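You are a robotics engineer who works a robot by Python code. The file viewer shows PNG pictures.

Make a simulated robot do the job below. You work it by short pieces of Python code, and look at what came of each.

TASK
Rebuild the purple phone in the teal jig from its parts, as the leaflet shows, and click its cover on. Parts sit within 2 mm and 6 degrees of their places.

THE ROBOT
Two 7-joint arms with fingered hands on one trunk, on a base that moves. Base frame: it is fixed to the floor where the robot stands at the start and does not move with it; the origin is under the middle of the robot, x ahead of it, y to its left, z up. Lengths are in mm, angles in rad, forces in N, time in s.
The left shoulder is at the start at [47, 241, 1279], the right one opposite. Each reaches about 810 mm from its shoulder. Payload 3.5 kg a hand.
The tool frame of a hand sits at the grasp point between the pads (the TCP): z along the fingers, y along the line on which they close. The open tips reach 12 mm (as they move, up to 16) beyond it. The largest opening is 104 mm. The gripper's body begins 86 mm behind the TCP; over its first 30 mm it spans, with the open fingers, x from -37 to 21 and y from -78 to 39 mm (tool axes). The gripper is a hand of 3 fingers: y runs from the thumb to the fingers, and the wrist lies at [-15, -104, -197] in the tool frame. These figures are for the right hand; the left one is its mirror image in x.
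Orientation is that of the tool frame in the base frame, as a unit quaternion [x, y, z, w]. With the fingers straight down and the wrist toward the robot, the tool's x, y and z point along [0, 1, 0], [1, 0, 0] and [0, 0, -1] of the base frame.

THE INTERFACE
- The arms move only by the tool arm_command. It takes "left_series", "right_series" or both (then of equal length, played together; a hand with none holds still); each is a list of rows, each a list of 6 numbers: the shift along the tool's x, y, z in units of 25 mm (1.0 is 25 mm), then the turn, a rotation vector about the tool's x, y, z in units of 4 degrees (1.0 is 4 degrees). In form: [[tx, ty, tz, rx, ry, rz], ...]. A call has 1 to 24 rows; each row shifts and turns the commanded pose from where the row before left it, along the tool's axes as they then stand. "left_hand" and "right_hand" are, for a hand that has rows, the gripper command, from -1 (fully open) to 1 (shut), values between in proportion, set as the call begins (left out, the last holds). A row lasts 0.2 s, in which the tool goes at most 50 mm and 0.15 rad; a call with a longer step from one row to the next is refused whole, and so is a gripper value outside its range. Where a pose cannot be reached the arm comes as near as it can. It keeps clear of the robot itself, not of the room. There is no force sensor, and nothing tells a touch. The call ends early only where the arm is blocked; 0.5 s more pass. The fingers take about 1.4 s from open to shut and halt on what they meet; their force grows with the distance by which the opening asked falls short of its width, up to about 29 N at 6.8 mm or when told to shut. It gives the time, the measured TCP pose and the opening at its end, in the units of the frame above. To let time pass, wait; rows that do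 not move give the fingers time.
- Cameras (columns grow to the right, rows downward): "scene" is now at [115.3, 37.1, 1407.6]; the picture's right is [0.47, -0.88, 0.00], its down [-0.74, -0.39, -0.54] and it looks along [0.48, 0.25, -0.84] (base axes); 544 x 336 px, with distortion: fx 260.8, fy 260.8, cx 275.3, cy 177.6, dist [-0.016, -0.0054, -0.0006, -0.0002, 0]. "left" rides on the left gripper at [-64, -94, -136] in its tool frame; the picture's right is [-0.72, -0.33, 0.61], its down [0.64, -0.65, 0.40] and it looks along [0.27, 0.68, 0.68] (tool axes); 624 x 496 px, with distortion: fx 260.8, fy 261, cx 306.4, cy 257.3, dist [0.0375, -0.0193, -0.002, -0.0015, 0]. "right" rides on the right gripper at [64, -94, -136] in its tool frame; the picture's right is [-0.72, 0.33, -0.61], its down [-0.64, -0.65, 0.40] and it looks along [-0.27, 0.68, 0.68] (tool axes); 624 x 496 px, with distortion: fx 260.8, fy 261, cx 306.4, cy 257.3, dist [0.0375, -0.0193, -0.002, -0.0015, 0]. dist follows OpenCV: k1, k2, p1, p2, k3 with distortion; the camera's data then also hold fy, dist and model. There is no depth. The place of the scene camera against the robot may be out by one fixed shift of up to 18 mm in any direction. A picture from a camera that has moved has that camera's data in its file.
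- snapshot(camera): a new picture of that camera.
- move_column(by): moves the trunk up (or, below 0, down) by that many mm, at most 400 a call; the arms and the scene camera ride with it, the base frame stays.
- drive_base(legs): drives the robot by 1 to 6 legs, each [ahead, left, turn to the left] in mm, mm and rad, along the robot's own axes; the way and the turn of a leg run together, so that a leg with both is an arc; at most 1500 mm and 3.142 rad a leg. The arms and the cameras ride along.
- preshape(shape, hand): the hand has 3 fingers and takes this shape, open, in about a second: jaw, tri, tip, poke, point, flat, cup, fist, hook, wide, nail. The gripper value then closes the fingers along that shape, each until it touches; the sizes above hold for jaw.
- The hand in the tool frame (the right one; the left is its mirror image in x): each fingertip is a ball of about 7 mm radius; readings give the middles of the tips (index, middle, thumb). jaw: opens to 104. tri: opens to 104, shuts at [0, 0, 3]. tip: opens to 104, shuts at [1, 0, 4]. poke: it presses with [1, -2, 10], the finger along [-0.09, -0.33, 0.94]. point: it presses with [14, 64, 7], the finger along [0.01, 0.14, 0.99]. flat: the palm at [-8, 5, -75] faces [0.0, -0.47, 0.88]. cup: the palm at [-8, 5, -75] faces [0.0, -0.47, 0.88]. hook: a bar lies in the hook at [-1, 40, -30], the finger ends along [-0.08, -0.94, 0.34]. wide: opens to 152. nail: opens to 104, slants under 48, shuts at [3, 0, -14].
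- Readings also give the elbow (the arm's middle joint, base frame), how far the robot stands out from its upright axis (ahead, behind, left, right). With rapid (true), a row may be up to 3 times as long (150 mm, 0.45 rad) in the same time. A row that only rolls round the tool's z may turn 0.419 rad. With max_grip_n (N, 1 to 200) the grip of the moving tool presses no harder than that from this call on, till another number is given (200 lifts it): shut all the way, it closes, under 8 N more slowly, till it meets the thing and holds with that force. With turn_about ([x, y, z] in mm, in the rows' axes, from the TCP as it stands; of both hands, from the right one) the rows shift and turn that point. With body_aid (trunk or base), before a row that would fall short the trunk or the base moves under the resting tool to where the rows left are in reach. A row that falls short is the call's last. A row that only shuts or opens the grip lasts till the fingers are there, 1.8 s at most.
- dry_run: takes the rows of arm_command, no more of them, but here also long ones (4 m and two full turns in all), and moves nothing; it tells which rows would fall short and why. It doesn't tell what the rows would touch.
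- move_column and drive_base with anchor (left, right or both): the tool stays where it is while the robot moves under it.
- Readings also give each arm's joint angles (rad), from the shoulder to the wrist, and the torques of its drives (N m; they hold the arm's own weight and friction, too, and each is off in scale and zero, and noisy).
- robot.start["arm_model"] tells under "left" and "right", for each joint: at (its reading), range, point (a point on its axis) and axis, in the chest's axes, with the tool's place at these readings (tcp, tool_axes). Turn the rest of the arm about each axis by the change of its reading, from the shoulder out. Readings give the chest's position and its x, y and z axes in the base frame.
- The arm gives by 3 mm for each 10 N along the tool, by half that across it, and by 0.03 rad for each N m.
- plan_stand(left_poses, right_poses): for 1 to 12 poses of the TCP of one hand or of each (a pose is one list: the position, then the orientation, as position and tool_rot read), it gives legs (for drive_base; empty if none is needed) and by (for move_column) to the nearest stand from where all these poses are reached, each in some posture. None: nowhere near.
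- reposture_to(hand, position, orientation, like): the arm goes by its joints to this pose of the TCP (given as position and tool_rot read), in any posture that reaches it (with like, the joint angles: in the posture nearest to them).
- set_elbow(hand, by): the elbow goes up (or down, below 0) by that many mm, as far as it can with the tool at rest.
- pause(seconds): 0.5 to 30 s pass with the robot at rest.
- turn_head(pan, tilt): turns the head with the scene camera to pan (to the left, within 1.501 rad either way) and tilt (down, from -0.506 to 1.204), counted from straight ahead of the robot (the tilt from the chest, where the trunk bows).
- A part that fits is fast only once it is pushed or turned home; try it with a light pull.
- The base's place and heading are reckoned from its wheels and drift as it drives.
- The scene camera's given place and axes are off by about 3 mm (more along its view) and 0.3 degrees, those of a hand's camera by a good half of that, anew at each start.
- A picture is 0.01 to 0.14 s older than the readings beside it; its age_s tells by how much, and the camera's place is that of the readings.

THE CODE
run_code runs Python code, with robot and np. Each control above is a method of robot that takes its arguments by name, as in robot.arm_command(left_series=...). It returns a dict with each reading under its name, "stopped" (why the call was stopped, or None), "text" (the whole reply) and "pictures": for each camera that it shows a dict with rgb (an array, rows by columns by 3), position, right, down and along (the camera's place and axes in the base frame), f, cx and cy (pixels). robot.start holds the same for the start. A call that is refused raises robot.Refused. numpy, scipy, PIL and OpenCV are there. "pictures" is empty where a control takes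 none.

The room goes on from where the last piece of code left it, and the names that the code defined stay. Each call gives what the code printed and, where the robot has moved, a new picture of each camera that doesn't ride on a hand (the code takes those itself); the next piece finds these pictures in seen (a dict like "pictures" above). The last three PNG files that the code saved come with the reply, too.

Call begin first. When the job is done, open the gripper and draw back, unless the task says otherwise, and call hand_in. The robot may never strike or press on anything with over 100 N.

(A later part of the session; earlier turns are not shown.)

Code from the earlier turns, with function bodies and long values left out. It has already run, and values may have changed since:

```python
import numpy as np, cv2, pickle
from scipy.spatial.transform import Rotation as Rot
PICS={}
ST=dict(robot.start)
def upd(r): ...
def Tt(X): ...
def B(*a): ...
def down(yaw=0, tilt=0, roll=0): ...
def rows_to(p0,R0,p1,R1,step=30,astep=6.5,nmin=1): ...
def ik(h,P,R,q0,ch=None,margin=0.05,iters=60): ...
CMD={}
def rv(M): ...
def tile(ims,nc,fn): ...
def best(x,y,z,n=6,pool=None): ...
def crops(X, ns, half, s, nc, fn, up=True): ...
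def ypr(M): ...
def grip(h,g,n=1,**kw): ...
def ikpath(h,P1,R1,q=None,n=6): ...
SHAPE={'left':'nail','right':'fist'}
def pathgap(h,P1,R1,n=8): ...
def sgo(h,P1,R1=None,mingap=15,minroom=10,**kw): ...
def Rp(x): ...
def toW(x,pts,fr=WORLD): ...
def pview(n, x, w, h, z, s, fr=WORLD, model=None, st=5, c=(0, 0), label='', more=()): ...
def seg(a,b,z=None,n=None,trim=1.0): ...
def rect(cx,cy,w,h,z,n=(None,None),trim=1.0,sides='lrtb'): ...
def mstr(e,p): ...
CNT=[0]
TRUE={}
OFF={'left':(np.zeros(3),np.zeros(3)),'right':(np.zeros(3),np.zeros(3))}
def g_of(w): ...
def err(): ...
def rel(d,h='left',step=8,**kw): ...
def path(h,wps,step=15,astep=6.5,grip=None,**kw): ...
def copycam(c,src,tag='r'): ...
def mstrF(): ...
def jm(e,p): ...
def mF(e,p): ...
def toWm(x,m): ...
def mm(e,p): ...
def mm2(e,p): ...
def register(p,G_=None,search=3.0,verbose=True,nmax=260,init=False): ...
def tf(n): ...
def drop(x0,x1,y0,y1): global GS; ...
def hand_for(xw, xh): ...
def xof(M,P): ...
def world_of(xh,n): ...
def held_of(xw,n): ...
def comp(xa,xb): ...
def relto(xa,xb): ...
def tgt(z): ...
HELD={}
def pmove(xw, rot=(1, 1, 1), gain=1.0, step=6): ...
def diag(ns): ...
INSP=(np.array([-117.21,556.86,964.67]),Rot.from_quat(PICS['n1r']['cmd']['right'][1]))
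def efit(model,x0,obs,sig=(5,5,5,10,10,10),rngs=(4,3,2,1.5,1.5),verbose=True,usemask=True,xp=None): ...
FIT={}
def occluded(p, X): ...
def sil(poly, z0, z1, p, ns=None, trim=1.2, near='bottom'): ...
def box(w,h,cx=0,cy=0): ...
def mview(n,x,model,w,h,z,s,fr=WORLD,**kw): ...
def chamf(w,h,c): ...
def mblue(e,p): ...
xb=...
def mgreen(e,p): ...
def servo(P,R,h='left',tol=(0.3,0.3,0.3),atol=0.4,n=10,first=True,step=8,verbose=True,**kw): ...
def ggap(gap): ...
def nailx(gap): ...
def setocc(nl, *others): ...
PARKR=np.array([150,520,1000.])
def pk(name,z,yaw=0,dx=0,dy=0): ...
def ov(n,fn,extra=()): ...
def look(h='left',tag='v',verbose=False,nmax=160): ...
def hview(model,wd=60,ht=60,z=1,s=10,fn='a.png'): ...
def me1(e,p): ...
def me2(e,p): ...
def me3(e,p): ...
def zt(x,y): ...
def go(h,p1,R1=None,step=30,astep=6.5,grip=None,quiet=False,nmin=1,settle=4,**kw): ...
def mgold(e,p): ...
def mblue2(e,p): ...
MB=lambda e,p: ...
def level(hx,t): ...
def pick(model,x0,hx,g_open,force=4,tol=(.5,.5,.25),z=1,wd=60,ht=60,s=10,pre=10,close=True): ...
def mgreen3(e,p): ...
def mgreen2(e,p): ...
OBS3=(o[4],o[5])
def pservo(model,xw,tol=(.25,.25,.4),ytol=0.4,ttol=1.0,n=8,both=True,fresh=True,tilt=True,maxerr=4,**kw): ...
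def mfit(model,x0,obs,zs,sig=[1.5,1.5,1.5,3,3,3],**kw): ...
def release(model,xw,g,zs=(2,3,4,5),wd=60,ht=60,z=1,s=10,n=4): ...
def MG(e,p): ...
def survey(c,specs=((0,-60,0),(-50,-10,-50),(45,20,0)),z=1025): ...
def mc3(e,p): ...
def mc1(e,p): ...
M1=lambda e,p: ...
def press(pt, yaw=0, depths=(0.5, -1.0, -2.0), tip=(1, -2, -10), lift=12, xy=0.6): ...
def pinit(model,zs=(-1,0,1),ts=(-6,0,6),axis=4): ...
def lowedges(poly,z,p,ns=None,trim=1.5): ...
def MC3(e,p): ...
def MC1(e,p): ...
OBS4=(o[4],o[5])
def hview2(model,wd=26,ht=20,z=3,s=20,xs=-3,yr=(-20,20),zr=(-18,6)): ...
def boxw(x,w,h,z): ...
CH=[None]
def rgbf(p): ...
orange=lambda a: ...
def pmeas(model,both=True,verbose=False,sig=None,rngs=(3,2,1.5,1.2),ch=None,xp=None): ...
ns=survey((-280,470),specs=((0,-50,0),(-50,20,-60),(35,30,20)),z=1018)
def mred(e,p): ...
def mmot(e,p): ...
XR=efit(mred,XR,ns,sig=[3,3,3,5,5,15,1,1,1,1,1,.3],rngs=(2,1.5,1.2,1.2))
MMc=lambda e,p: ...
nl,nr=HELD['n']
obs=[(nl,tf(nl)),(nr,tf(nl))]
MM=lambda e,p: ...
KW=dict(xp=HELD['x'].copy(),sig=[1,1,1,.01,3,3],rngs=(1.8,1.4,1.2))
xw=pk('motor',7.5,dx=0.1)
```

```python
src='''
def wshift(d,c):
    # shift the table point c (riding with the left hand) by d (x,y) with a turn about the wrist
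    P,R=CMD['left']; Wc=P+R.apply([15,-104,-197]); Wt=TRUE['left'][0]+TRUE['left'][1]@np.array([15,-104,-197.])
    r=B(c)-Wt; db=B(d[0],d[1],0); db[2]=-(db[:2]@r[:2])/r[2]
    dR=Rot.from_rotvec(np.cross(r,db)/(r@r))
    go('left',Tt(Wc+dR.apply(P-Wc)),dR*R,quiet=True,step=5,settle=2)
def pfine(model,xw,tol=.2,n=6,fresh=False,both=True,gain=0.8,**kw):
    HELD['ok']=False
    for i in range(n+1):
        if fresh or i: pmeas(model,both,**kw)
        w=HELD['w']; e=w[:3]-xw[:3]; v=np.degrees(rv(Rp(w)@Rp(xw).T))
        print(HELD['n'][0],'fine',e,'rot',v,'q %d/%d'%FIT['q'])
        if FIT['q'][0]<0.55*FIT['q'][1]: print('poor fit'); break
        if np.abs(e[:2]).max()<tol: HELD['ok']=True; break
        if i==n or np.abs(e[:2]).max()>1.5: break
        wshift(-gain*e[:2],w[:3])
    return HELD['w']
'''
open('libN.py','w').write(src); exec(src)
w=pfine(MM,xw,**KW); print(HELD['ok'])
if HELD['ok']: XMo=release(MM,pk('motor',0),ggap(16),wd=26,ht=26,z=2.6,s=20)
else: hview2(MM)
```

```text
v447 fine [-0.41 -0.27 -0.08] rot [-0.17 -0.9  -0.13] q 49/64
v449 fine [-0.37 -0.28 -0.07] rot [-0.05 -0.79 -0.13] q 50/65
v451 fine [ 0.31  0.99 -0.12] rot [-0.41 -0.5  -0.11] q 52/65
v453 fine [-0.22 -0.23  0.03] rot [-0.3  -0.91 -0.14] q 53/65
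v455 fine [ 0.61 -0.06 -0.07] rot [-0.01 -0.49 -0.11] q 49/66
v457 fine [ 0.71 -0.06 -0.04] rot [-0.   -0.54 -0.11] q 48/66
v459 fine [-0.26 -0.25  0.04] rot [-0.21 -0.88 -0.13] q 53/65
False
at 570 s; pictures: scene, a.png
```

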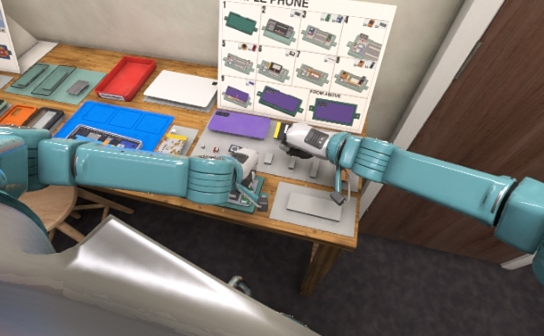

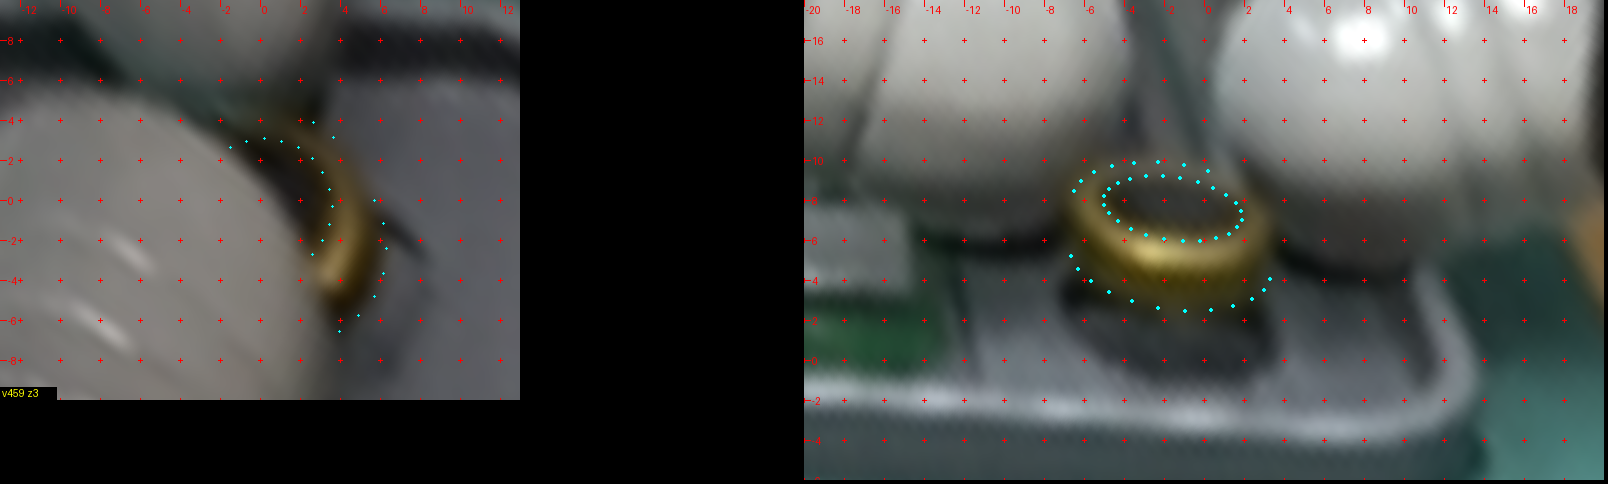

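```python
XMo=release(MM,pk('motor',0),ggap(16),wd=26,ht=26,z=2.6,s=20)
```

```text
w 11.8
in 43/66
rel [ 0.15  0.46  2.48 -0.    0.57  0.33]
at 572 s; pictures: scene, a.png
```

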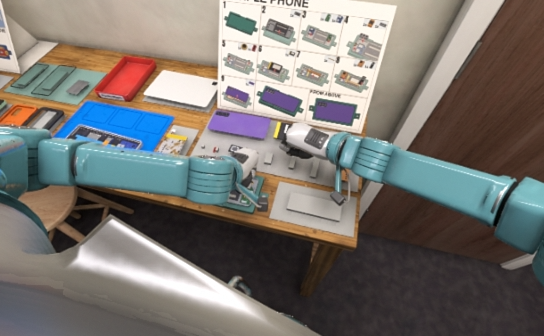

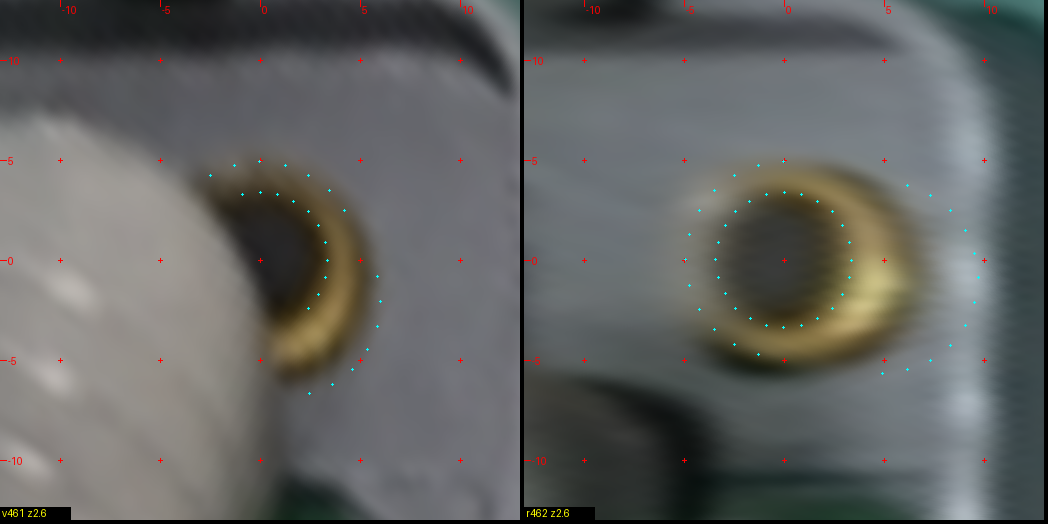

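```python
rel((0,0,12),step=4); rel((0,0,45),step=15)
nr=look('right',tag='r'); nl=look()
crops(pk('motor',5)[:3],[nl,nr],(16,12),24,2,'a.png')
sgo('right',(20,520,970),OBS3[1]); sgo('right',PARKR+[50,0,0],INSP[1])
MR=lambda e,p:mred([16,7.7,2.4,11.6,3.3,0.0],p)
xr=efit(MR,XR[:6],ns,sig=[1,1,1,3,3,6],rngs=(2,1.5,1.2,1.2))
hx=np.array([1.8,0.4,5.8,0,0,0]); P,Rr=hand_for(xr,hx); print(P,ypr(Rr.as_matrix()))
up=Rp(xr)[:,2]; print(up, pathgap('left',P+up*50,Rr), ikpath('left',B(P+up*50),Rr), ikpath('left',B(P),Rr))
```

```text
right at [ 20.1 521.  970.1] err [0.1 1.  0.1] rot err [-0.36 -0.44  0.18] w 0.0
right at [ 199.3  521.5 1001.4] err [-0.7  1.5  1.4] rot err [ 0.04 -0.48  0.22] w 0.0
fit [-267.06  502.11  855.3     6.03   -0.1   -35.09] in 109/150 med 0.18 sd [0.07 0.1  0.22 0.92 1.91 1.99]
[-265.17  501.9   849.52] [  6.03   0.1  -35.09]
[-0.57 -0.06  0.82] (305, 17) (array([ 0.17,  1.48, -0.85,  1.79, -0.  , -0.06,  2.17]), array([  72.26,  538.49, 1229.28])) (array([ 0.24,  1.32, -0.92,  1.72,  0.05, -0.11,  2.02]), array([  81.91,  526.74, 1183.58]))
at 579 s; pictures: scene, a.png
```

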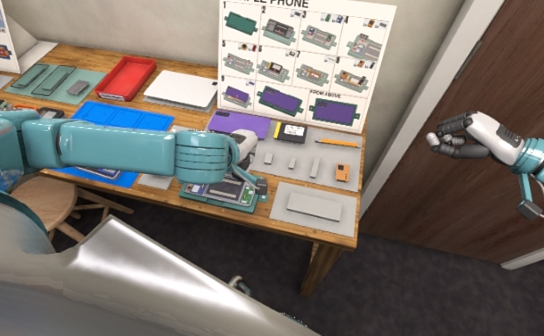

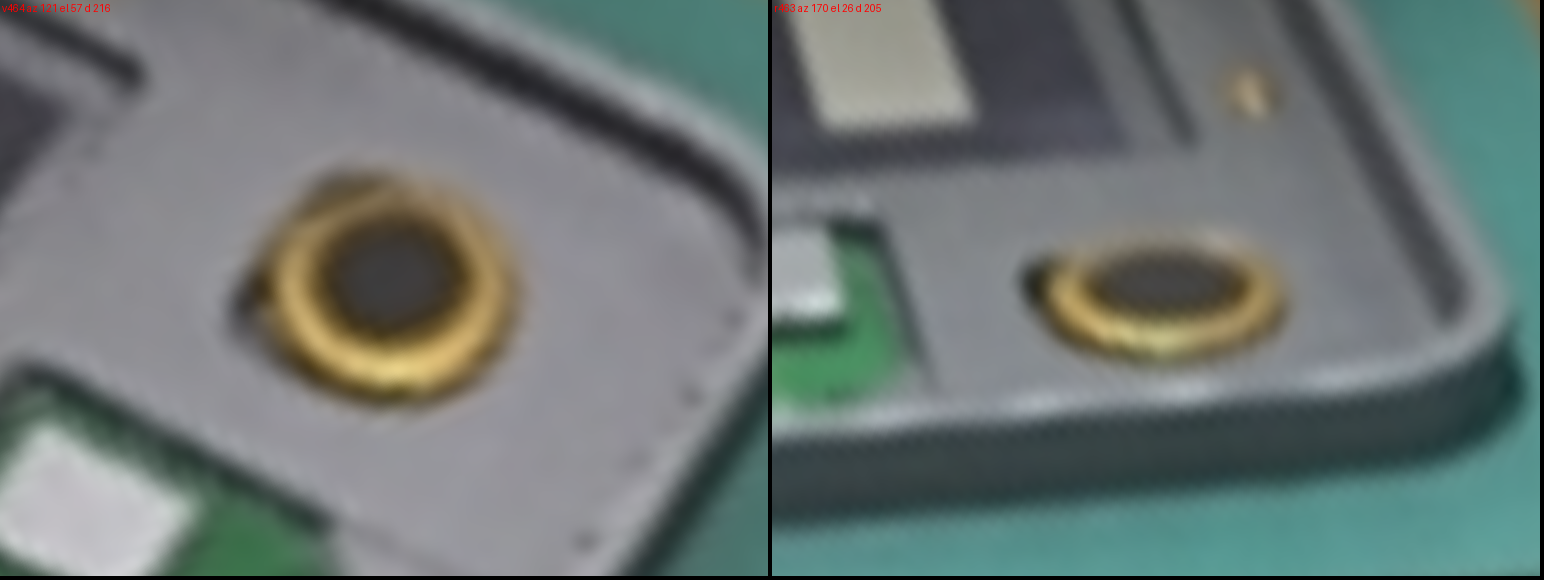

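```python
print(ST['left_joint angles'], [j['range'] for j in robot.start['arm_model']['left']['joints']] if 'joints' in robot.start['arm_model']['left'] else robot.start['arm_model']['left'].keys())
q=np.array(ST['left_joint angles'])
for t in (0,-10,-20,-28,-35):
    x=xr.copy(); x[5]=t; P_,R_=hand_for(x,hx); q,e,el=ik('left',B(P_+Rp(x)[:,2]*30),R_,q,margin=0.05); print(t,q,e,Tt(el))
p0,R0=CMD['left']; print(robot.dry_run(left_series=rows_to(p0,R0,B(P+up*50),Rr,step=60,astep=12))['text'])
```

```text
[0.576, 1.012, -1.114, 2.37, 0.145, -1.518, 1.47] dict_keys(['at', 'range', 'point', 'axis', 'slides', 'tcp', 'tool_axes'])
0 [ 0.55  1.26 -1.03  2.02  0.39 -1.03  1.39] 0.028873432724367785 [-477.28  234.77 1178.79]
-10 [ 0.48  1.35 -1.    1.99  0.42 -0.76  1.49] 0.08361355490147912 [-490.62  220.5  1198.79]
-20 [ 0.4   1.41 -0.99  1.92  0.41 -0.48  1.61] 0.08054986232022338 [-498.11  210.64 1212.21]
-28 [ 0.32  1.43 -0.96  1.85  0.33 -0.26  1.75] 0.10739475053955327 [-500.84  205.23 1215.42]
-35 [ 0.16  1.41 -0.82  1.77  0.19 -0.09  1.93] 0.035341234275274025 [-501.7   198.19 1208.39]
every row is in reach
left fingertips at the last pose, as now bent (base frame): [[424.0, 413.0, 903.0], [398.0, 435.0, 924.0], [399.0, 405.0, 905.0]]
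at 579 s; pictures: scene
```

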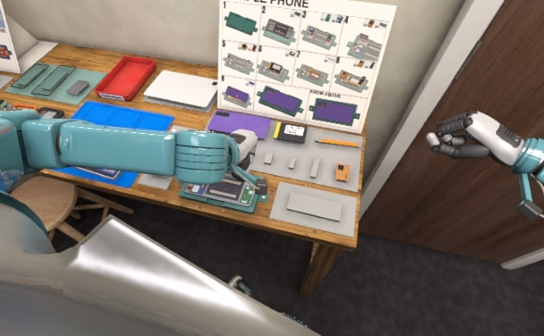

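```python
hx=np.array([2.0,0.4,5.7,0,0,-7]); P,Rr=hand_for(xr,hx); up=-Tt(Rr.as_matrix()[:,2]); print(P,up)
sgo('left',(-270,480,930),down(6),grip=ggap(26))
sgo('left',P+up*45,Rr); print(ST['left_joint angles'])
n=servo(P+up*25,Rr,tol=(.8,.8,.9),n=3)
n=servo(P+up*8,Rr,tol=(.6,.6,.6),n=3,step=5)
n=servo(P+up*0.3,Rr,tol=(.45,.45,.35),n=8,step=3)
setocc(n); x=efit(MR,xr,[n],usemask=False,sig=[1,1,.01,3,.01,.01],rngs=(2,1.5,1.2)); HELD['x']=held_of(x,n); print(HELD['x'],ST['left_grip_width'],ST['left_fingertips'])
tile([mview(n,x,MR,36,44,2.4,16)],1,'a.png')
```

```text
[-266.11  501.8   849.33] [-0.47 -0.05  0.88]
left at [-270.8  479.6  931.4] err [-0.8 -0.4  1.4] rot err [ 0.16 -0.01 -0.07] w 20.5
left at [-286.5  497.9  890.2] err [ 0.7 -1.7  1.2] rot err [0.06 0.37 0.01] w 20.5
[0.346, 1.485, -0.984, 1.885, 0.339, -0.257, 1.777]
v466 it 1 err [-0.37 -0.43  0.19] [ 0.15 -0.05 -0.03] n 127
v470 it 3 err [-0.43 -0.53 -0.98] [ 0.16 -0.04 -0.03] n 159
v479 it 8 err [ 0.31 -0.09 -0.4 ] [-0.32 -0.16 -0.02] n 125
fit [-267.    501.94  855.3     6.03   -0.1   -35.09] in 31/39 med 0.22 sd [0.13 0.36 0.01 1.8  0.01 0.01]
[ 1.98  0.31  5.87 -0.15  0.31 -6.87] 20.5 [[-2.5, 18.3, -13.6], [9.3, -4.2, -47.4], [-3.2, -17.7, -15.8]]
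at 601 s; pictures: scene, a.png
```

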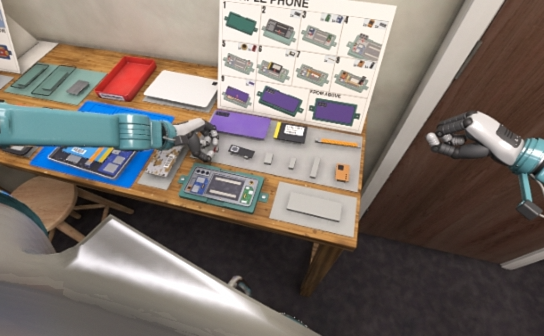

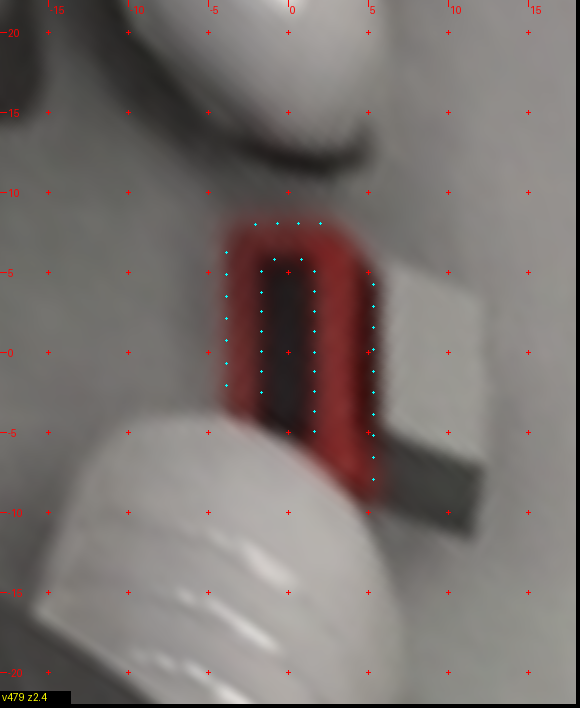

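```python
grip('left',1.0,1,max_grip_n=4); grip('left',None,3); print(ST['left_grip_width'],ST['left_fingertips'])
n1=look(); setocc(n1)
rel(up*14,step=4)
n2=look(); setocc(n2); print(ST['left_grip_width'],ST['left_fingertips'])
tile([mview(n,HELD['x'],MR,36,36,2.4,16,tf(n)) for n in(n1,n2)],2,'a.png')
```

```text
9.2 [[-2.6, 12.8, -13.2], [8.2, -3.0, -55.3], [-2.6, -15.0, -15.3]]
9.1 [[-2.6, 12.8, -13.2], [8.2, -3.0, -55.3], [-2.6, -15.0, -15.3]]
at 604 s; pictures: scene, a.png
```

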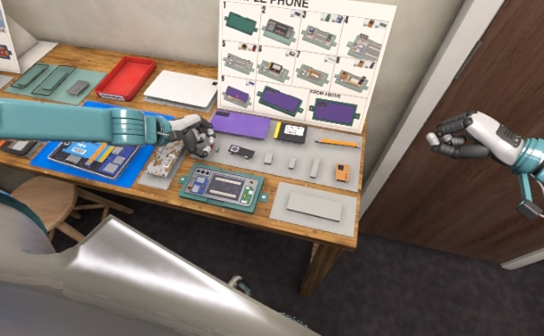

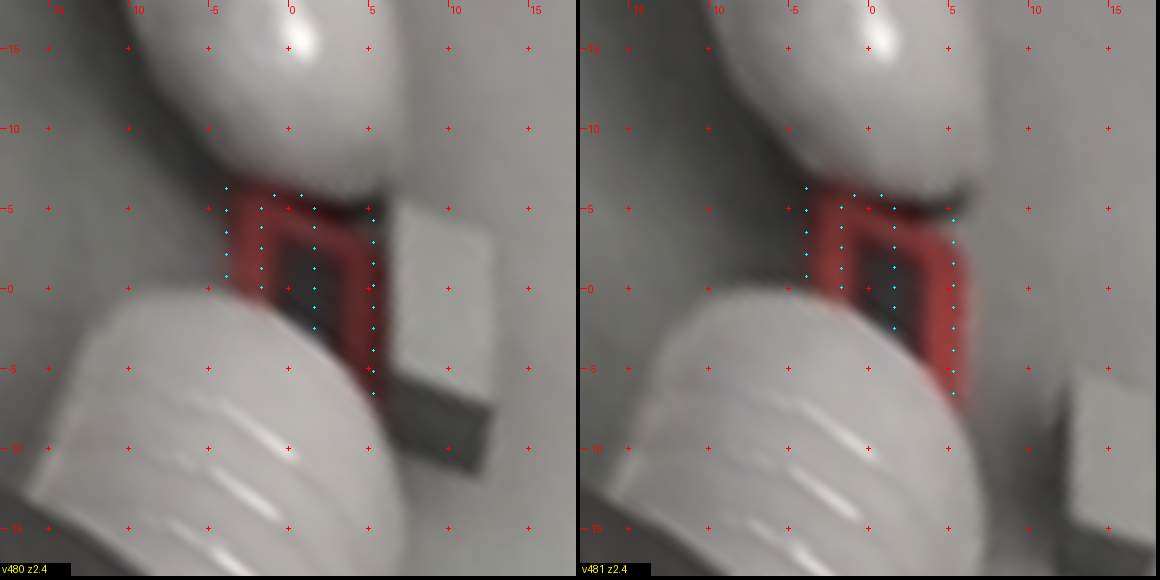

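```python
res=[]
for ry in (10,20,30):
    for z in(3.5,4.5,5.5):
        x=efit(MR,[2.0,-1.2,z,0,0,ry],[(n2,tf(n2))],usemask=False,sig=[2,.6,.7,3,2,8],rngs=(2.5,2,1.5,1.2),verbose=False); res.append((FIT['q'][0],x)); print(x,FIT['q'])
x=max(res,key=lambda r:r[0])[1]; HELD['x']=x; print(world_of(x,n2))
tile([mview(n2,x,MR,30,30,2.4,20,tf(n2))],1,'a.png')
```

```text
[ 1.06 -1.15  3.6  -0.39 -0.07  9.72] (np.int64(19), 25)
[ 1.61 -0.92  4.81 -0.53  0.1   9.62] (np.int64(15), 28)
[ 1.91 -1.19  5.5  -0.53 -0.11 10.04] (np.int64(13), 26)
[ 1.11 -1.01  3.74 -0.03  0.07 22.19] (np.int64(19), 26)
[ 1.52 -1.04  4.69 -0.47  0.05 23.47] (np.int64(20), 29)
[ 1.96 -1.12  5.56 -0.04  0.01 23.81] (np.int64(20), 28)
[ 0.84 -1.07  3.7  -0.15  0.01 29.28] (np.int64(19), 26)
[ 1.22 -1.14  4.59 -0.5   0.   29.55] (np.int64(20), 28)
[ 1.71 -1.1   5.61 -0.27  0.02 29.92] (np.int64(19), 29)
[-273.81  500.03  866.07    5.58   -0.15   -4.74]
at 604 s; pictures: a.png
```

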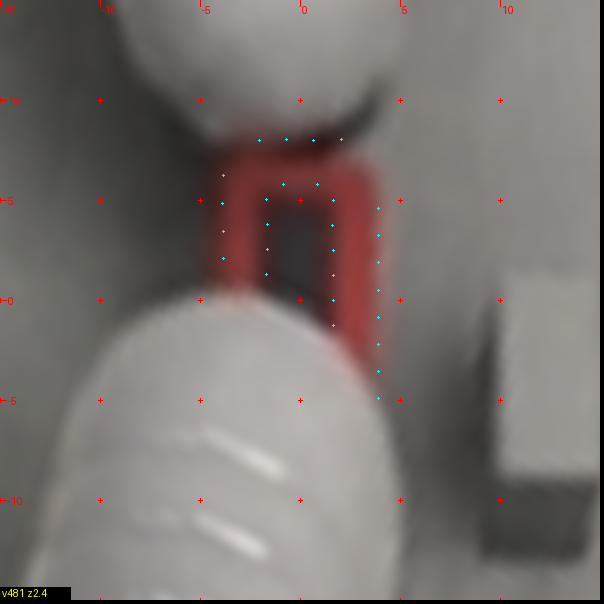

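```python
HELD['x']=np.array([1.4,-1.1,4.6,-0.4,0,25.])
rel((0,0,20),step=6)
P,Rr=hand_for(pk('red',28),HELD['x']); print(ikpath('left',B(P),Rr)); sgo('left',P-OFF['left'][0],Rr,step=15)
P,Rr=hand_for(pk('red',17),HELD['x']); go('left',P-OFF['left'][0],Rr,step=6); print(ST['left_joint angles'],ST['left_grip_width'])
sgo('right',(0,500,990),OBS4[1]); sgo('right',OBS4[0],OBS4[1])
pinit(MR,zs=(-1,0,1),ts=(-6,0,6),axis=5); print(relto(pk('red',0),HELD['w']))
hview2(MR)
```

```text
(array([ 0.04,  1.66, -0.98,  2.14, -0.57, -0.38,  2.59]), array([  64.72,  542.56, 1277.3 ]))
Traceback (most recent call last):
  File "code124", line 3, in <module>
    P,Rr=hand_for(pk('red',28),HELD['x']); print(ikpath('left',B(P),Rr)); sgo('left',P-OFF['left'][0],Rr,step=15)
                                                                          ~~~^^^^^^^^^^^^^^^^^^^^^^^^^^^^^^^^^^^^
RuntimeError: path too close (435, 8)
at 606 s; pictures: scene
```

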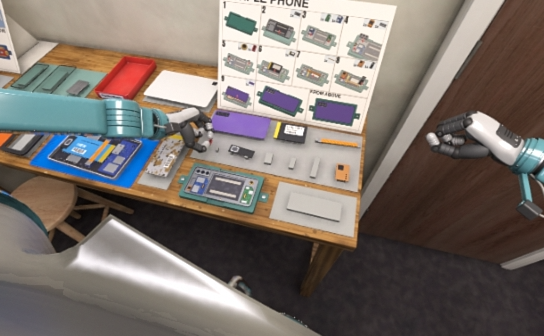

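```python
P,Rr=hand_for(pk('red',28),HELD['x']); sgo('left',P-OFF['left'][0],Rr,step=15,minroom=0)
P,Rr=hand_for(pk('red',17),HELD['x']); go('left',P-OFF['left'][0],Rr,step=6); print(ST['left_joint angles'],ST['left_grip_width'])
sgo('right',(0,500,990),OBS4[1]); sgo('right',OBS4[0],OBS4[1])
pinit(MR,zs=(-1,0,1),ts=(-6,0,6),axis=5); print(relto(pk('red',0),HELD['w']))
hview2(MR)
```

```text
left at [-279.7  395.9  881. ] err [-0.1 -2.9  0.4] rot err [ 0.03 -0.01 -0.05] w 9.1
left at [-280.1  396.2  870.9] err [-0.5 -2.6  1.3] rot err [ 0.03 -0.01 -0.05] w 9.1
[0.072, 1.62, -1.021, 2.11, -0.576, -0.374, 2.569] 9.1
right at [ -0.1 500.9 990.2] err [-0.1  0.9  0.2] rot err [-0.29 -0.08  0.03] w 0.0
right at [-180.2  505.9  916.8] err [-0.8 -0.2  1. ] rot err [-0.4  -0.06  0.06] w 0.0
[ 1.47 -1.29  3.24  1.84  2.75 16.88] q 54/68 [0.34 0.23 0.13 4.05 1.67 2.05]
[ 0.27 -0.49 15.61  2.63  1.8  -8.06]
at 614 s; pictures: scene, a.png
```

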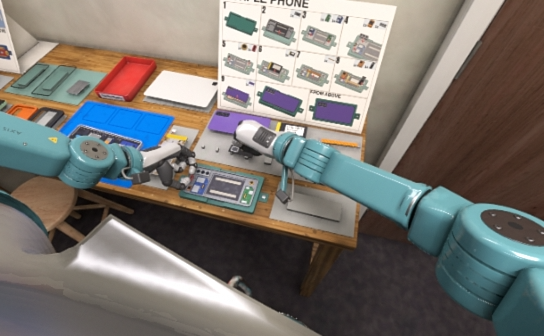

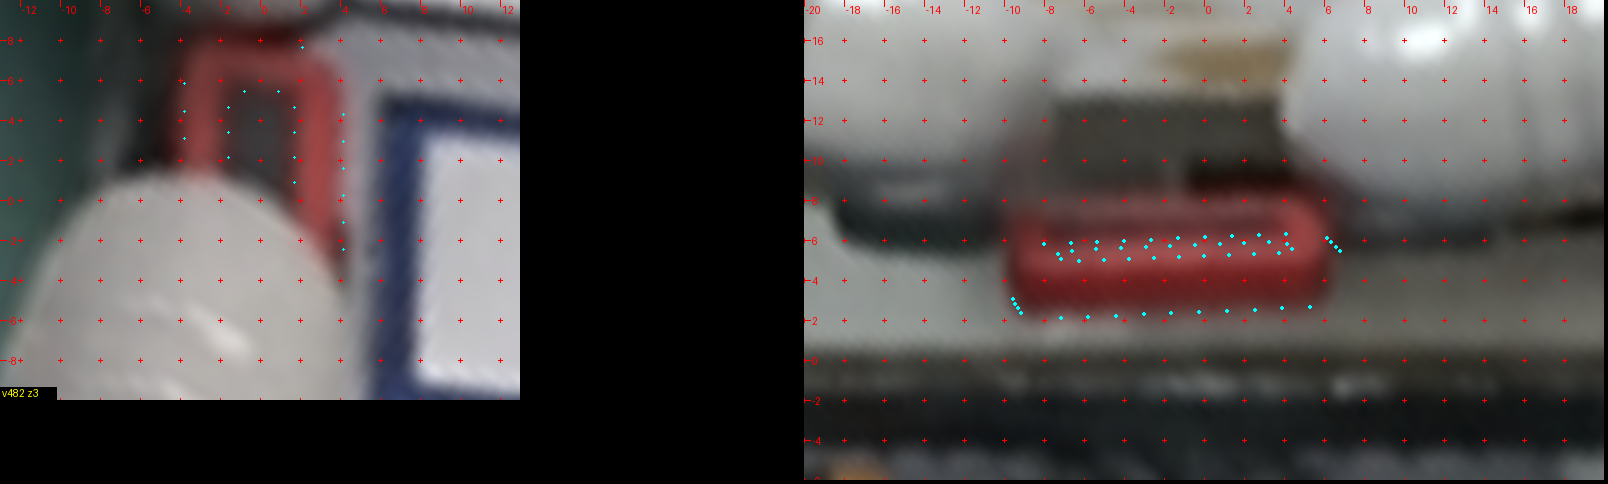

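```python
nl,nr=HELD['n']; obs=[(nl,tf(nl)),(nr,tf(nl))]
MRc=lambda e,p:mred([16.4,8.4,2.6,11.2,2.7,0.0],p)
res=[]
for ch,m in((orange,MRc),(None,MR)):
    CH[0]=ch
    for z,ry in((4,22),(4.5,28),(4.5,34),(5.2,28)):
        x=efit(m,[1.6,-1.5,z,1,2,ry],obs,usemask=False,sig=[2,2,2,4,4,8],rngs=(2,1.5,1.2,1.2)); res.append((FIT['q'][0],x))
CH[0]=None
HELD['x']=max(res[:4],key=lambda r:r[0])[1]; hview2(MRc)
```

```text
fit [ 1.29 -1.16  3.37  1.26  1.49 19.27] in 40/44 med 0.12 sd [0.24 0.26 0.28 2.85 1.95 3.76]
fit [ 1.19 -1.51  4.44  1.53  1.83 33.87] in 44/53 med 0.24 sd [0.26 0.24 0.18 2.95 1.93 2.8 ]
fit [ 1.21 -1.52  4.48  1.58  1.78 35.04] in 44/53 med 0.21 sd [0.26 0.23 0.16 2.9  1.95 2.61]
fit [ 1.44 -1.5   4.76  1.34  2.11 29.3 ] in 33/55 med 0.31 sd [0.37 0.26 0.27 3.02 2.91 4.82]
fit [ 1.52 -1.47  3.43  1.5   2.33 19.9 ] in 42/69 med 0.13 sd [0.28 0.18 0.13 3.   1.56 2.54]
fit [ 1.57 -1.81  4.57  1.27  2.2  31.2 ] in 46/68 med 0.19 sd [0.26 0.19 0.13 2.99 1.88 2.9 ]
fit [ 1.36 -1.77  4.47  1.26  1.63 35.88] in 47/67 med 0.12 sd [0.25 0.19 0.12 2.97 1.69 2.5 ]
fit [ 1.57 -1.8   4.58  1.27  2.16 31.29] in 45/68 med 0.20 sd [0.26 0.2  0.13 2.99 1.89 2.86]
at 614 s; pictures: a.png
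```

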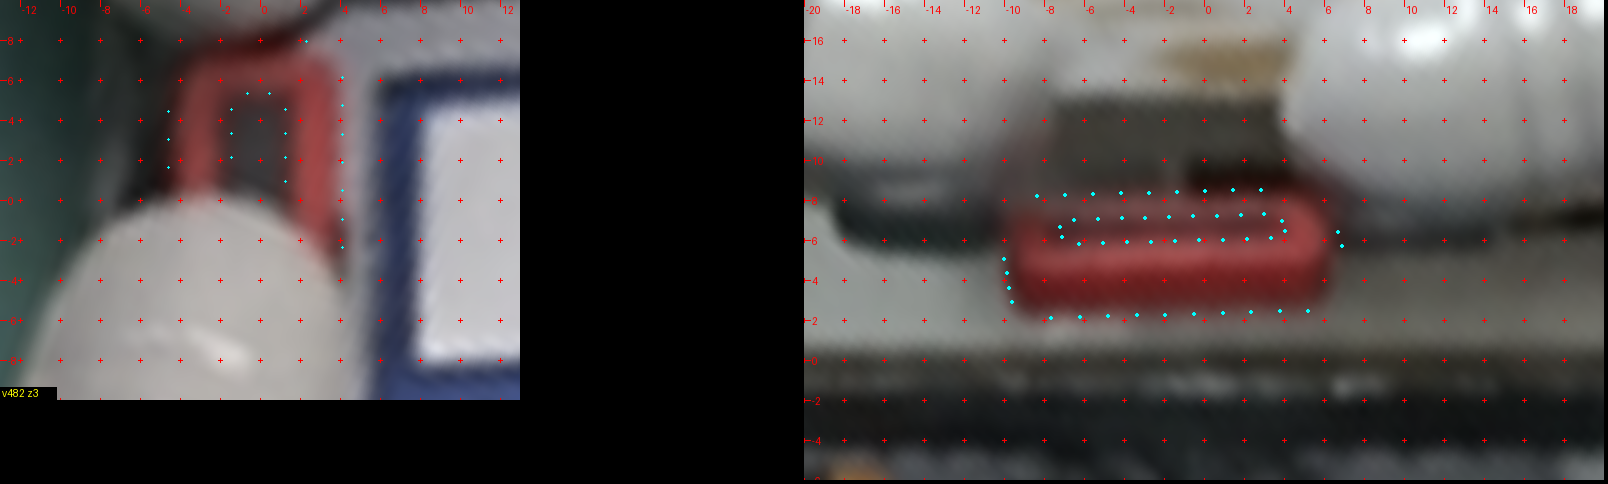

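```python
HELD['x']=np.array([1.3,-1.6,4.47,1.4,1.7,35.]); MRc=lambda e,p:mred([16.3,8.3,2.6,11.3,2.8,0.0],p)
KW=dict(xp=HELD['x'].copy(),sig=[1,1,1,2,3,3],rngs=(1.8,1.4,1.2),ch=orange)
xw=pk('red',11); xw[5]+=3
w=pservo(MRc,xw,tol=(.6,.6,.9),ytol=1.5,ttol=2,n=3,maxerr=7,**KW)
xw=pk('red',6.0); xw[5]+=3
w=pservo(MRc,xw,tol=(.25,.25,.7),ytol=1.5,tilt=False,fresh=False,n=8,maxerr=7,**KW); print(HELD['ok'])
hview2(MRc)
```

```text
v484 err [-0.42 -0.84  5.6 ] rot [0.84 7.78 1.96] held [ 1.26 -1.63  4.4   1.51  1.72 35.71] q 41/51 offz 0.4
v486 err [0.25 0.12 0.45] rot [-0.34  1.25  0.4 ] held [ 0.97 -1.44  4.18  1.31  1.33 35.33] q 44/58 offz 0.7
v486 err [0.25 0.12 5.45] rot [-0.34  1.25  0.4 ] held [ 0.97 -1.44  4.18  1.31  1.33 35.33] q 44/58 offz 0.7
v488 err [ 0.18 -0.37  0.85] rot [-1.27  0.58  0.35] held [ 1.01 -1.5   4.06  1.45  0.44 34.59] q 44/57 offz 1.0
v490 err [-0.68  0.09  0.34] rot [-0.33  0.63  0.49] held [ 1.05 -1.31  4.55  1.34  1.37 34.59] q 47/58 offz 0.6
v492 err [-0.01  0.06  0.42] rot [-0.13  0.35  0.6 ] held [ 1.1  -1.41  4.54  1.45  1.59 34.4 ] q 47/62 offz 0.8
True
at 620 s; pictures: scene, a.png
```

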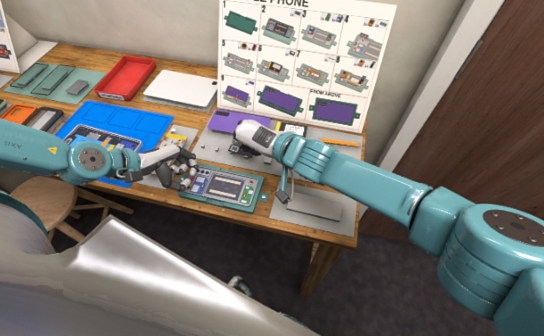

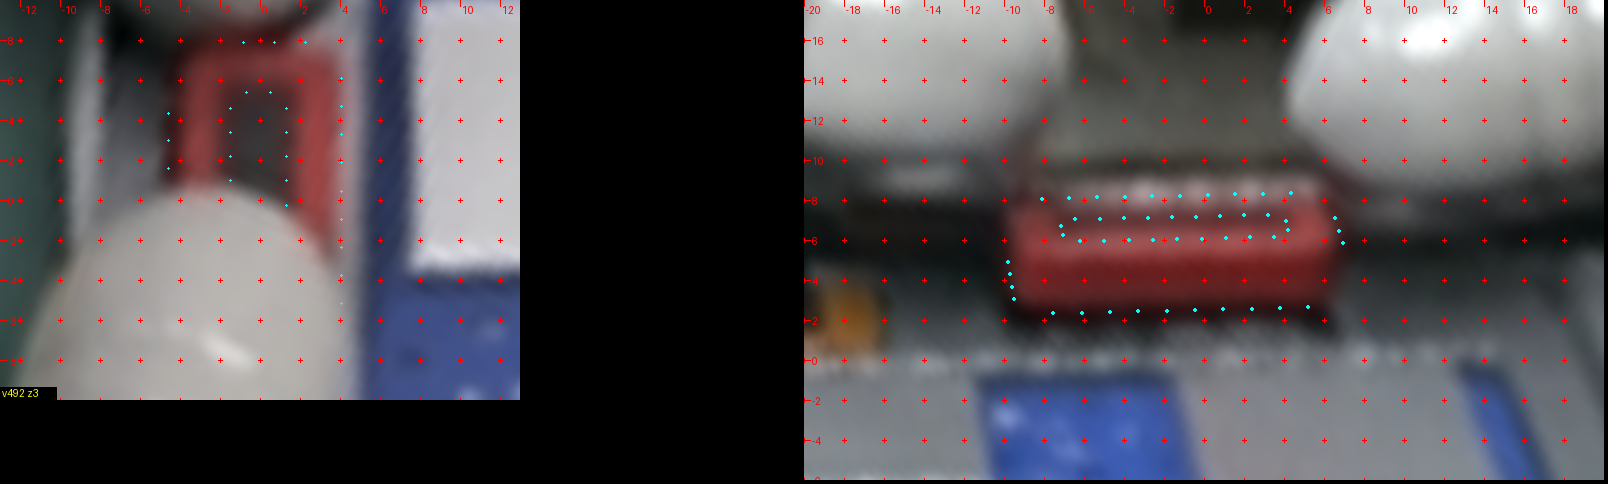

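```python
XRd=release(MR,pk('red',0),ggap(22),wd=26,ht=26,z=2.4,s=20)
```

```text
w 16.7
in 55/73
rel [ 0.53 -0.15  3.15 -0.02 -0.68  0.57]
at 622 s; pictures: scene, a.png
```

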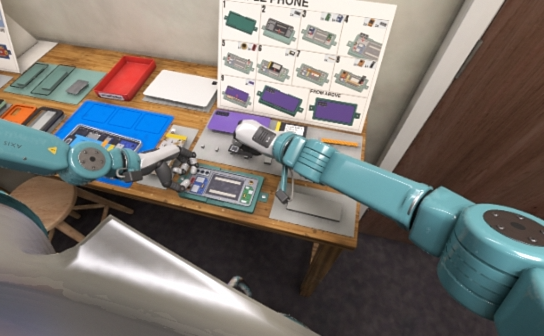

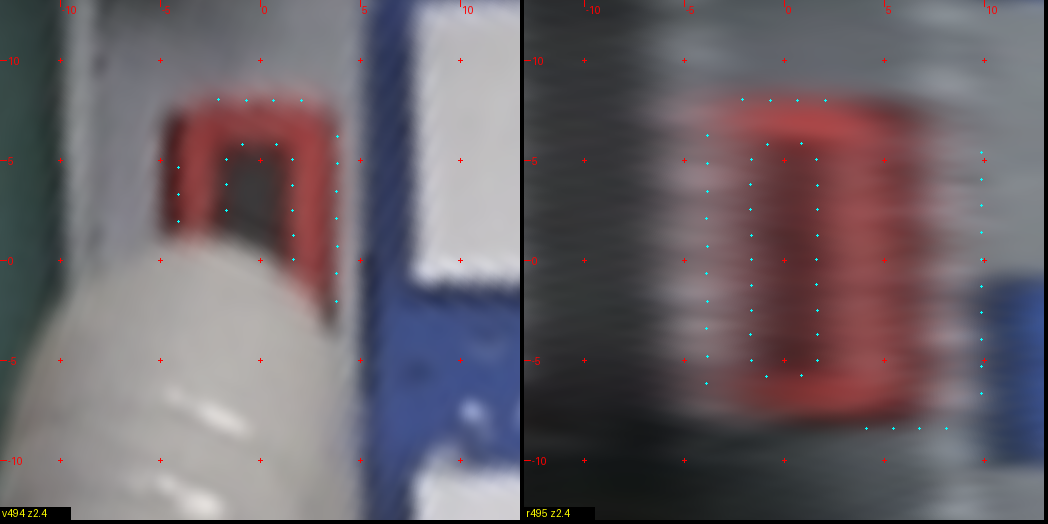

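```python
rel((-3,0,14),step=4); rel((-10,0,45),step=12)
nr=look('right',tag='r')
sgo('right',(0,500,990),OBS4[1]); sgo('right',PARKR+[50,0,0],INSP[1])
sgo('left',(-280,440,940),down(0))
upd(robot.preshape(shape='fist',hand='left')); SHAPE['left']='fist'
nL=survey((-278,398),specs=((0,-60,0),(-50,10,-60),(45,-10,20)),z=1022)
MRt=lambda e,p:np.concatenate([rect(0,0,3.3,11.6,2.4,n=(2,9),trim=0.8),rect(0,0,7.6,15.7,2.4,n=(4,10),trim=1.8)])
x=efit(MRt,XRd,nL+[nr],sig=[2,2,2,4,6,6],rngs=(2,1.5,1.2)); print(relto(pk('red',0),x))
crops(pk('red',5)[:3],nL+[nr],(22,16),17,2,'a.png')
```

```text
right at [ -1.7 501.2 988.4] err [-1.7  1.2 -1.6] rot err [ 0.05 -0.14 -0.08] w 0.0
right at [ 198.7  520.2 1002. ] err [-1.3  0.2  2. ] rot err [-0.32 -0.21 -0.23] w 0.0
left at [-281.2  438.4  941.9] err [-1.2 -1.6  1.9] rot err [-0.12  0.34  0.11] w 16.7
fit [-281.06  395.62  860.87   -1.01   -0.16    3.23] in 113/192 med 0.30 sd [0.12 0.1  0.12 1.02 1.5  2.65]
[ 0.12  0.1   2.95 -1.11 -0.16  3.23]
at 641 s; pictures: scene, a.png
```

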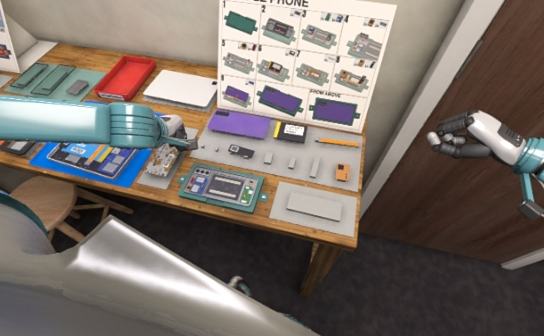

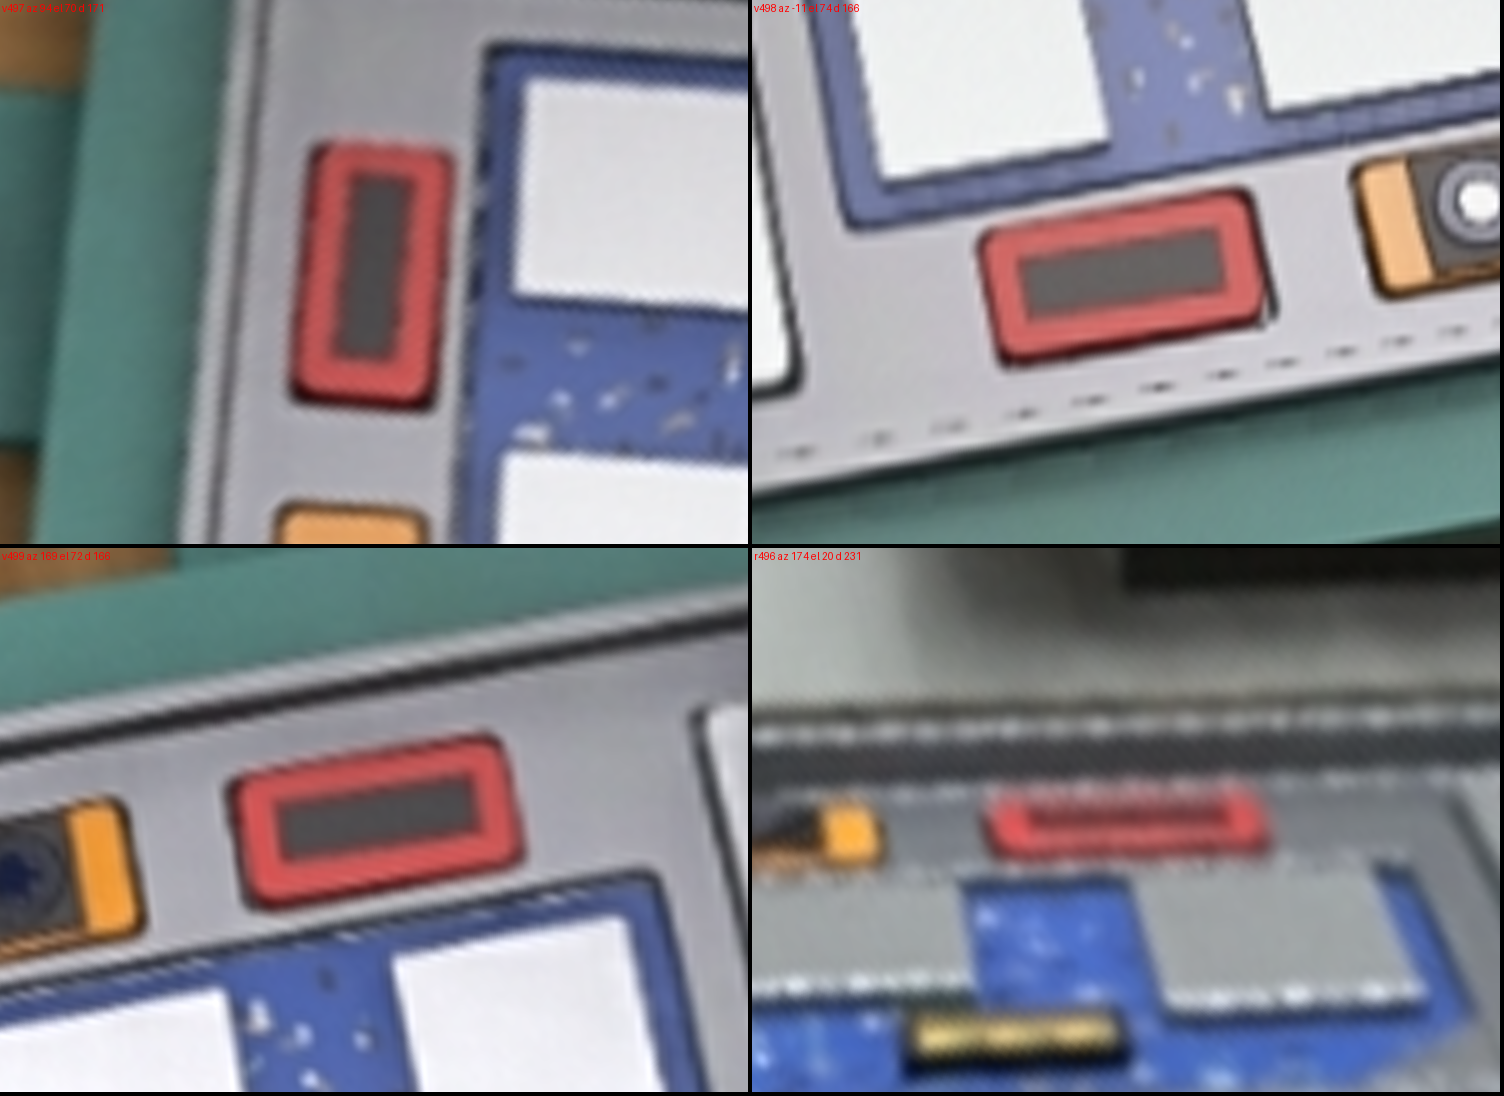

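```python
nP=survey((-200,398),specs=((0,-40,0),(-40,0,-70),(40,-10,10)),z=1025)
nB=survey((-86,560),specs=((0,-45,0),(-40,-10,-80),(30,0,-100)),z=1030)
print(nP,nB,[PICS[n]['nreg'] for n in nP+nB])
xb=np.array([-86,603,862,2,0,0.])
tile([pview(n,xb,100,76,4.1,5.4) for n in nB]+[pview(n,pk('bat',0),100,76,4.3,5.4) for n in nP],3,'a.png')
```

```text
Traceback (most recent call last):
  File "code130", line 2, in <module>
    nB=survey((-86,560),specs=((0,-45,0),(-40,-10,-80),(30,0,-100)),z=1030)
  File "code80", line 9, in survey
    sgo('left',P,Rr,quiet=True,settle=0); n=look(); ns.append(n)
    ~~~^^^^^^^^^^^^^^^^^^^^^^^^^^^^^^^^^
RuntimeError: left hand would fall short: row 2 (row 2: the arm is stretched; short by 15.0 mm and 0.052 rad; the last pose is in reach with the trunk moved by -100.0 mm; with body_aid the robot looks for a place from which the rows are in reach)
left fingertips at the last pose, as now bent (base frame): [[592.0, 101.0, 950.0], [608.0, 104.0, 949.0], [580.0, 78.0, 911.0]]
at 653 s; pictures: scene
```

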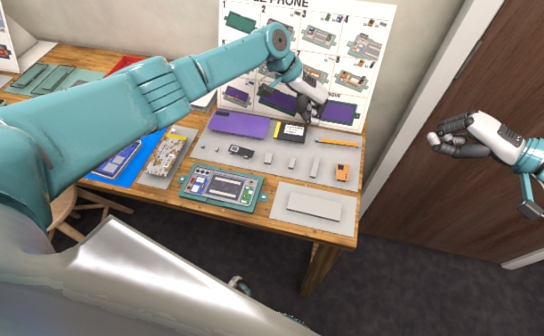

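```python
nB=[f'v{CNT[0]-1}',f'v{CNT[0]}']; print(nP,nB,[PICS[n]['nreg'] for n in nP+nB],best(-86,603,866,4))
nB+=best(-86,603,866,4)[:1]
xb=np.array([-86,603,862,2,0,0.])
tile([pview(n,xb,100,76,4.1,5.4) for n in nB]+[pview(n,pk('bat',0),100,76,4.3,5.4) for n in nP],3,'a.png')
p0,R0=CMD['left']
print(robot.dry_run(left_series=rows_to(p0,R0,B(-86,603,868),down(-88),step=60,astep=12))['text'], ikpath('left',B(-86,603,868),down(-88)))
```

```text
['v500', 'v501', 'v502'] ['v503', 'v504'] [170, 144, 178, 127, 51] ['a1', 'a2', 'a16', 'a3']
every row is in reach
left fingertips at the last pose, as now bent (base frame): [[556.0, 229.0, 925.0], [571.0, 235.0, 924.0], [549.0, 203.0, 886.0]] (array([ 1.01,  0.5 , -0.91,  0.85,  1.57, -1.17, -1.26]), array([ 279.86,  364.94, 1122.49]))
at 653 s; pictures: scene, a.png
```

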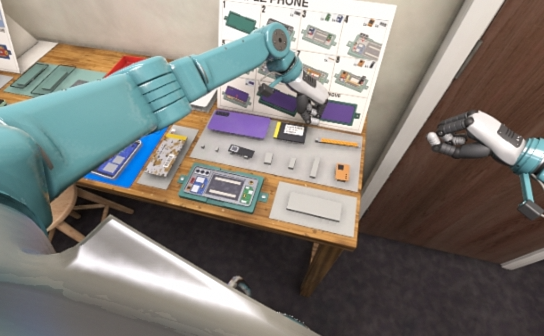

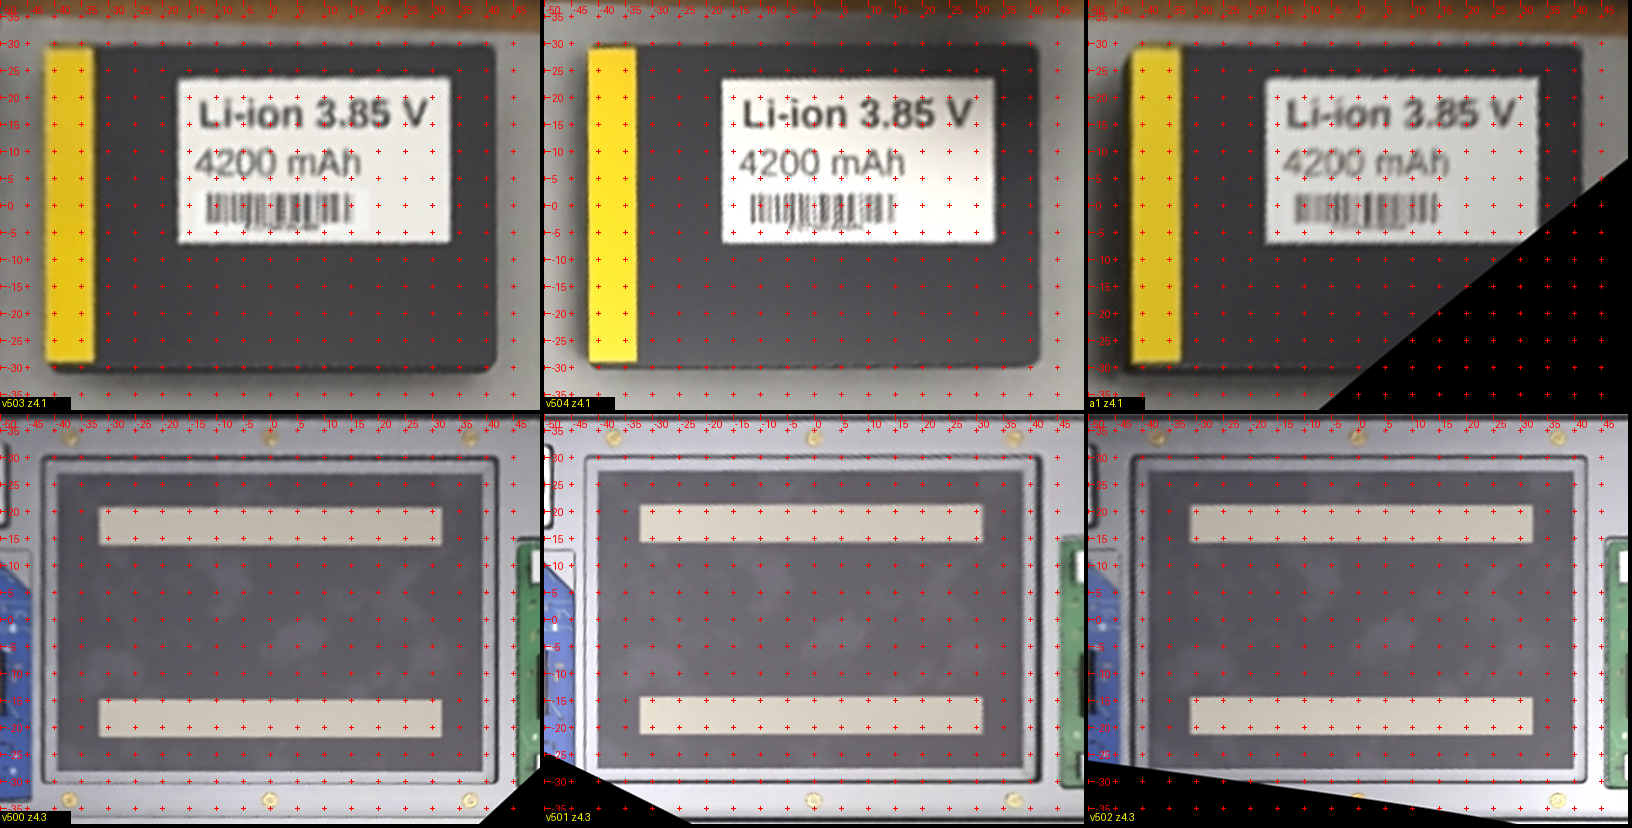

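```python
def mbat(e,p):
    L,W,H,lx,ly,lw,lh,yx,hl=e
    return np.concatenate([sil(box(L,W),0,H,p,ns=[20,14,20,14],trim=3),rect(lx,ly,lw,lh,H+hl,n=(14,10),trim=1.5),seg((yx,-28),(yx,28),H+hl,14)])
pool=nB+['a2','a16','a3']
XBt=efit(mbat,[-86,603,862,2,0,0,83.8,59.8,4.1,8.1,8.4,50.4,30.6,-32.6,0.05],pool,sig=[2,2,2,2,2,2,1,1,1,1,1,1,1,1,.3],rngs=(2.5,2,1.5,1.2))
# bay: top edges on the sides facing away are plain; use far-wall top and bottom lines
def mbay(e,p):
    L,W,zt=e; out=[]; poly=box(L,W)
    for i in range(4):
        a=np.array(poly[i]);b=np.array(poly[(i+1)%4]); out.append(seg(a,b,zt,20,4))
    return np.concatenate(out)
ims=[]
for n in nP:
    for c in ((-42,-30),(42,-30),(42,30),(-42,30)):
        ims.append(pview(n,pk('bat',0),12,10,4.3,32,st=2,c=c))
tile(ims,4,'a.png')
```

```text
fit [-85.79 603.1  862.16   2.15   0.05   0.01  83.73  59.79   3.58   8.05   8.23  50.38  30.4  -32.95   0.19] in 722/748 med 0.06 sd [0.06 0.11 0.36 0.1  0.36 0.2 ]
at 653 s; pictures: a.png
```

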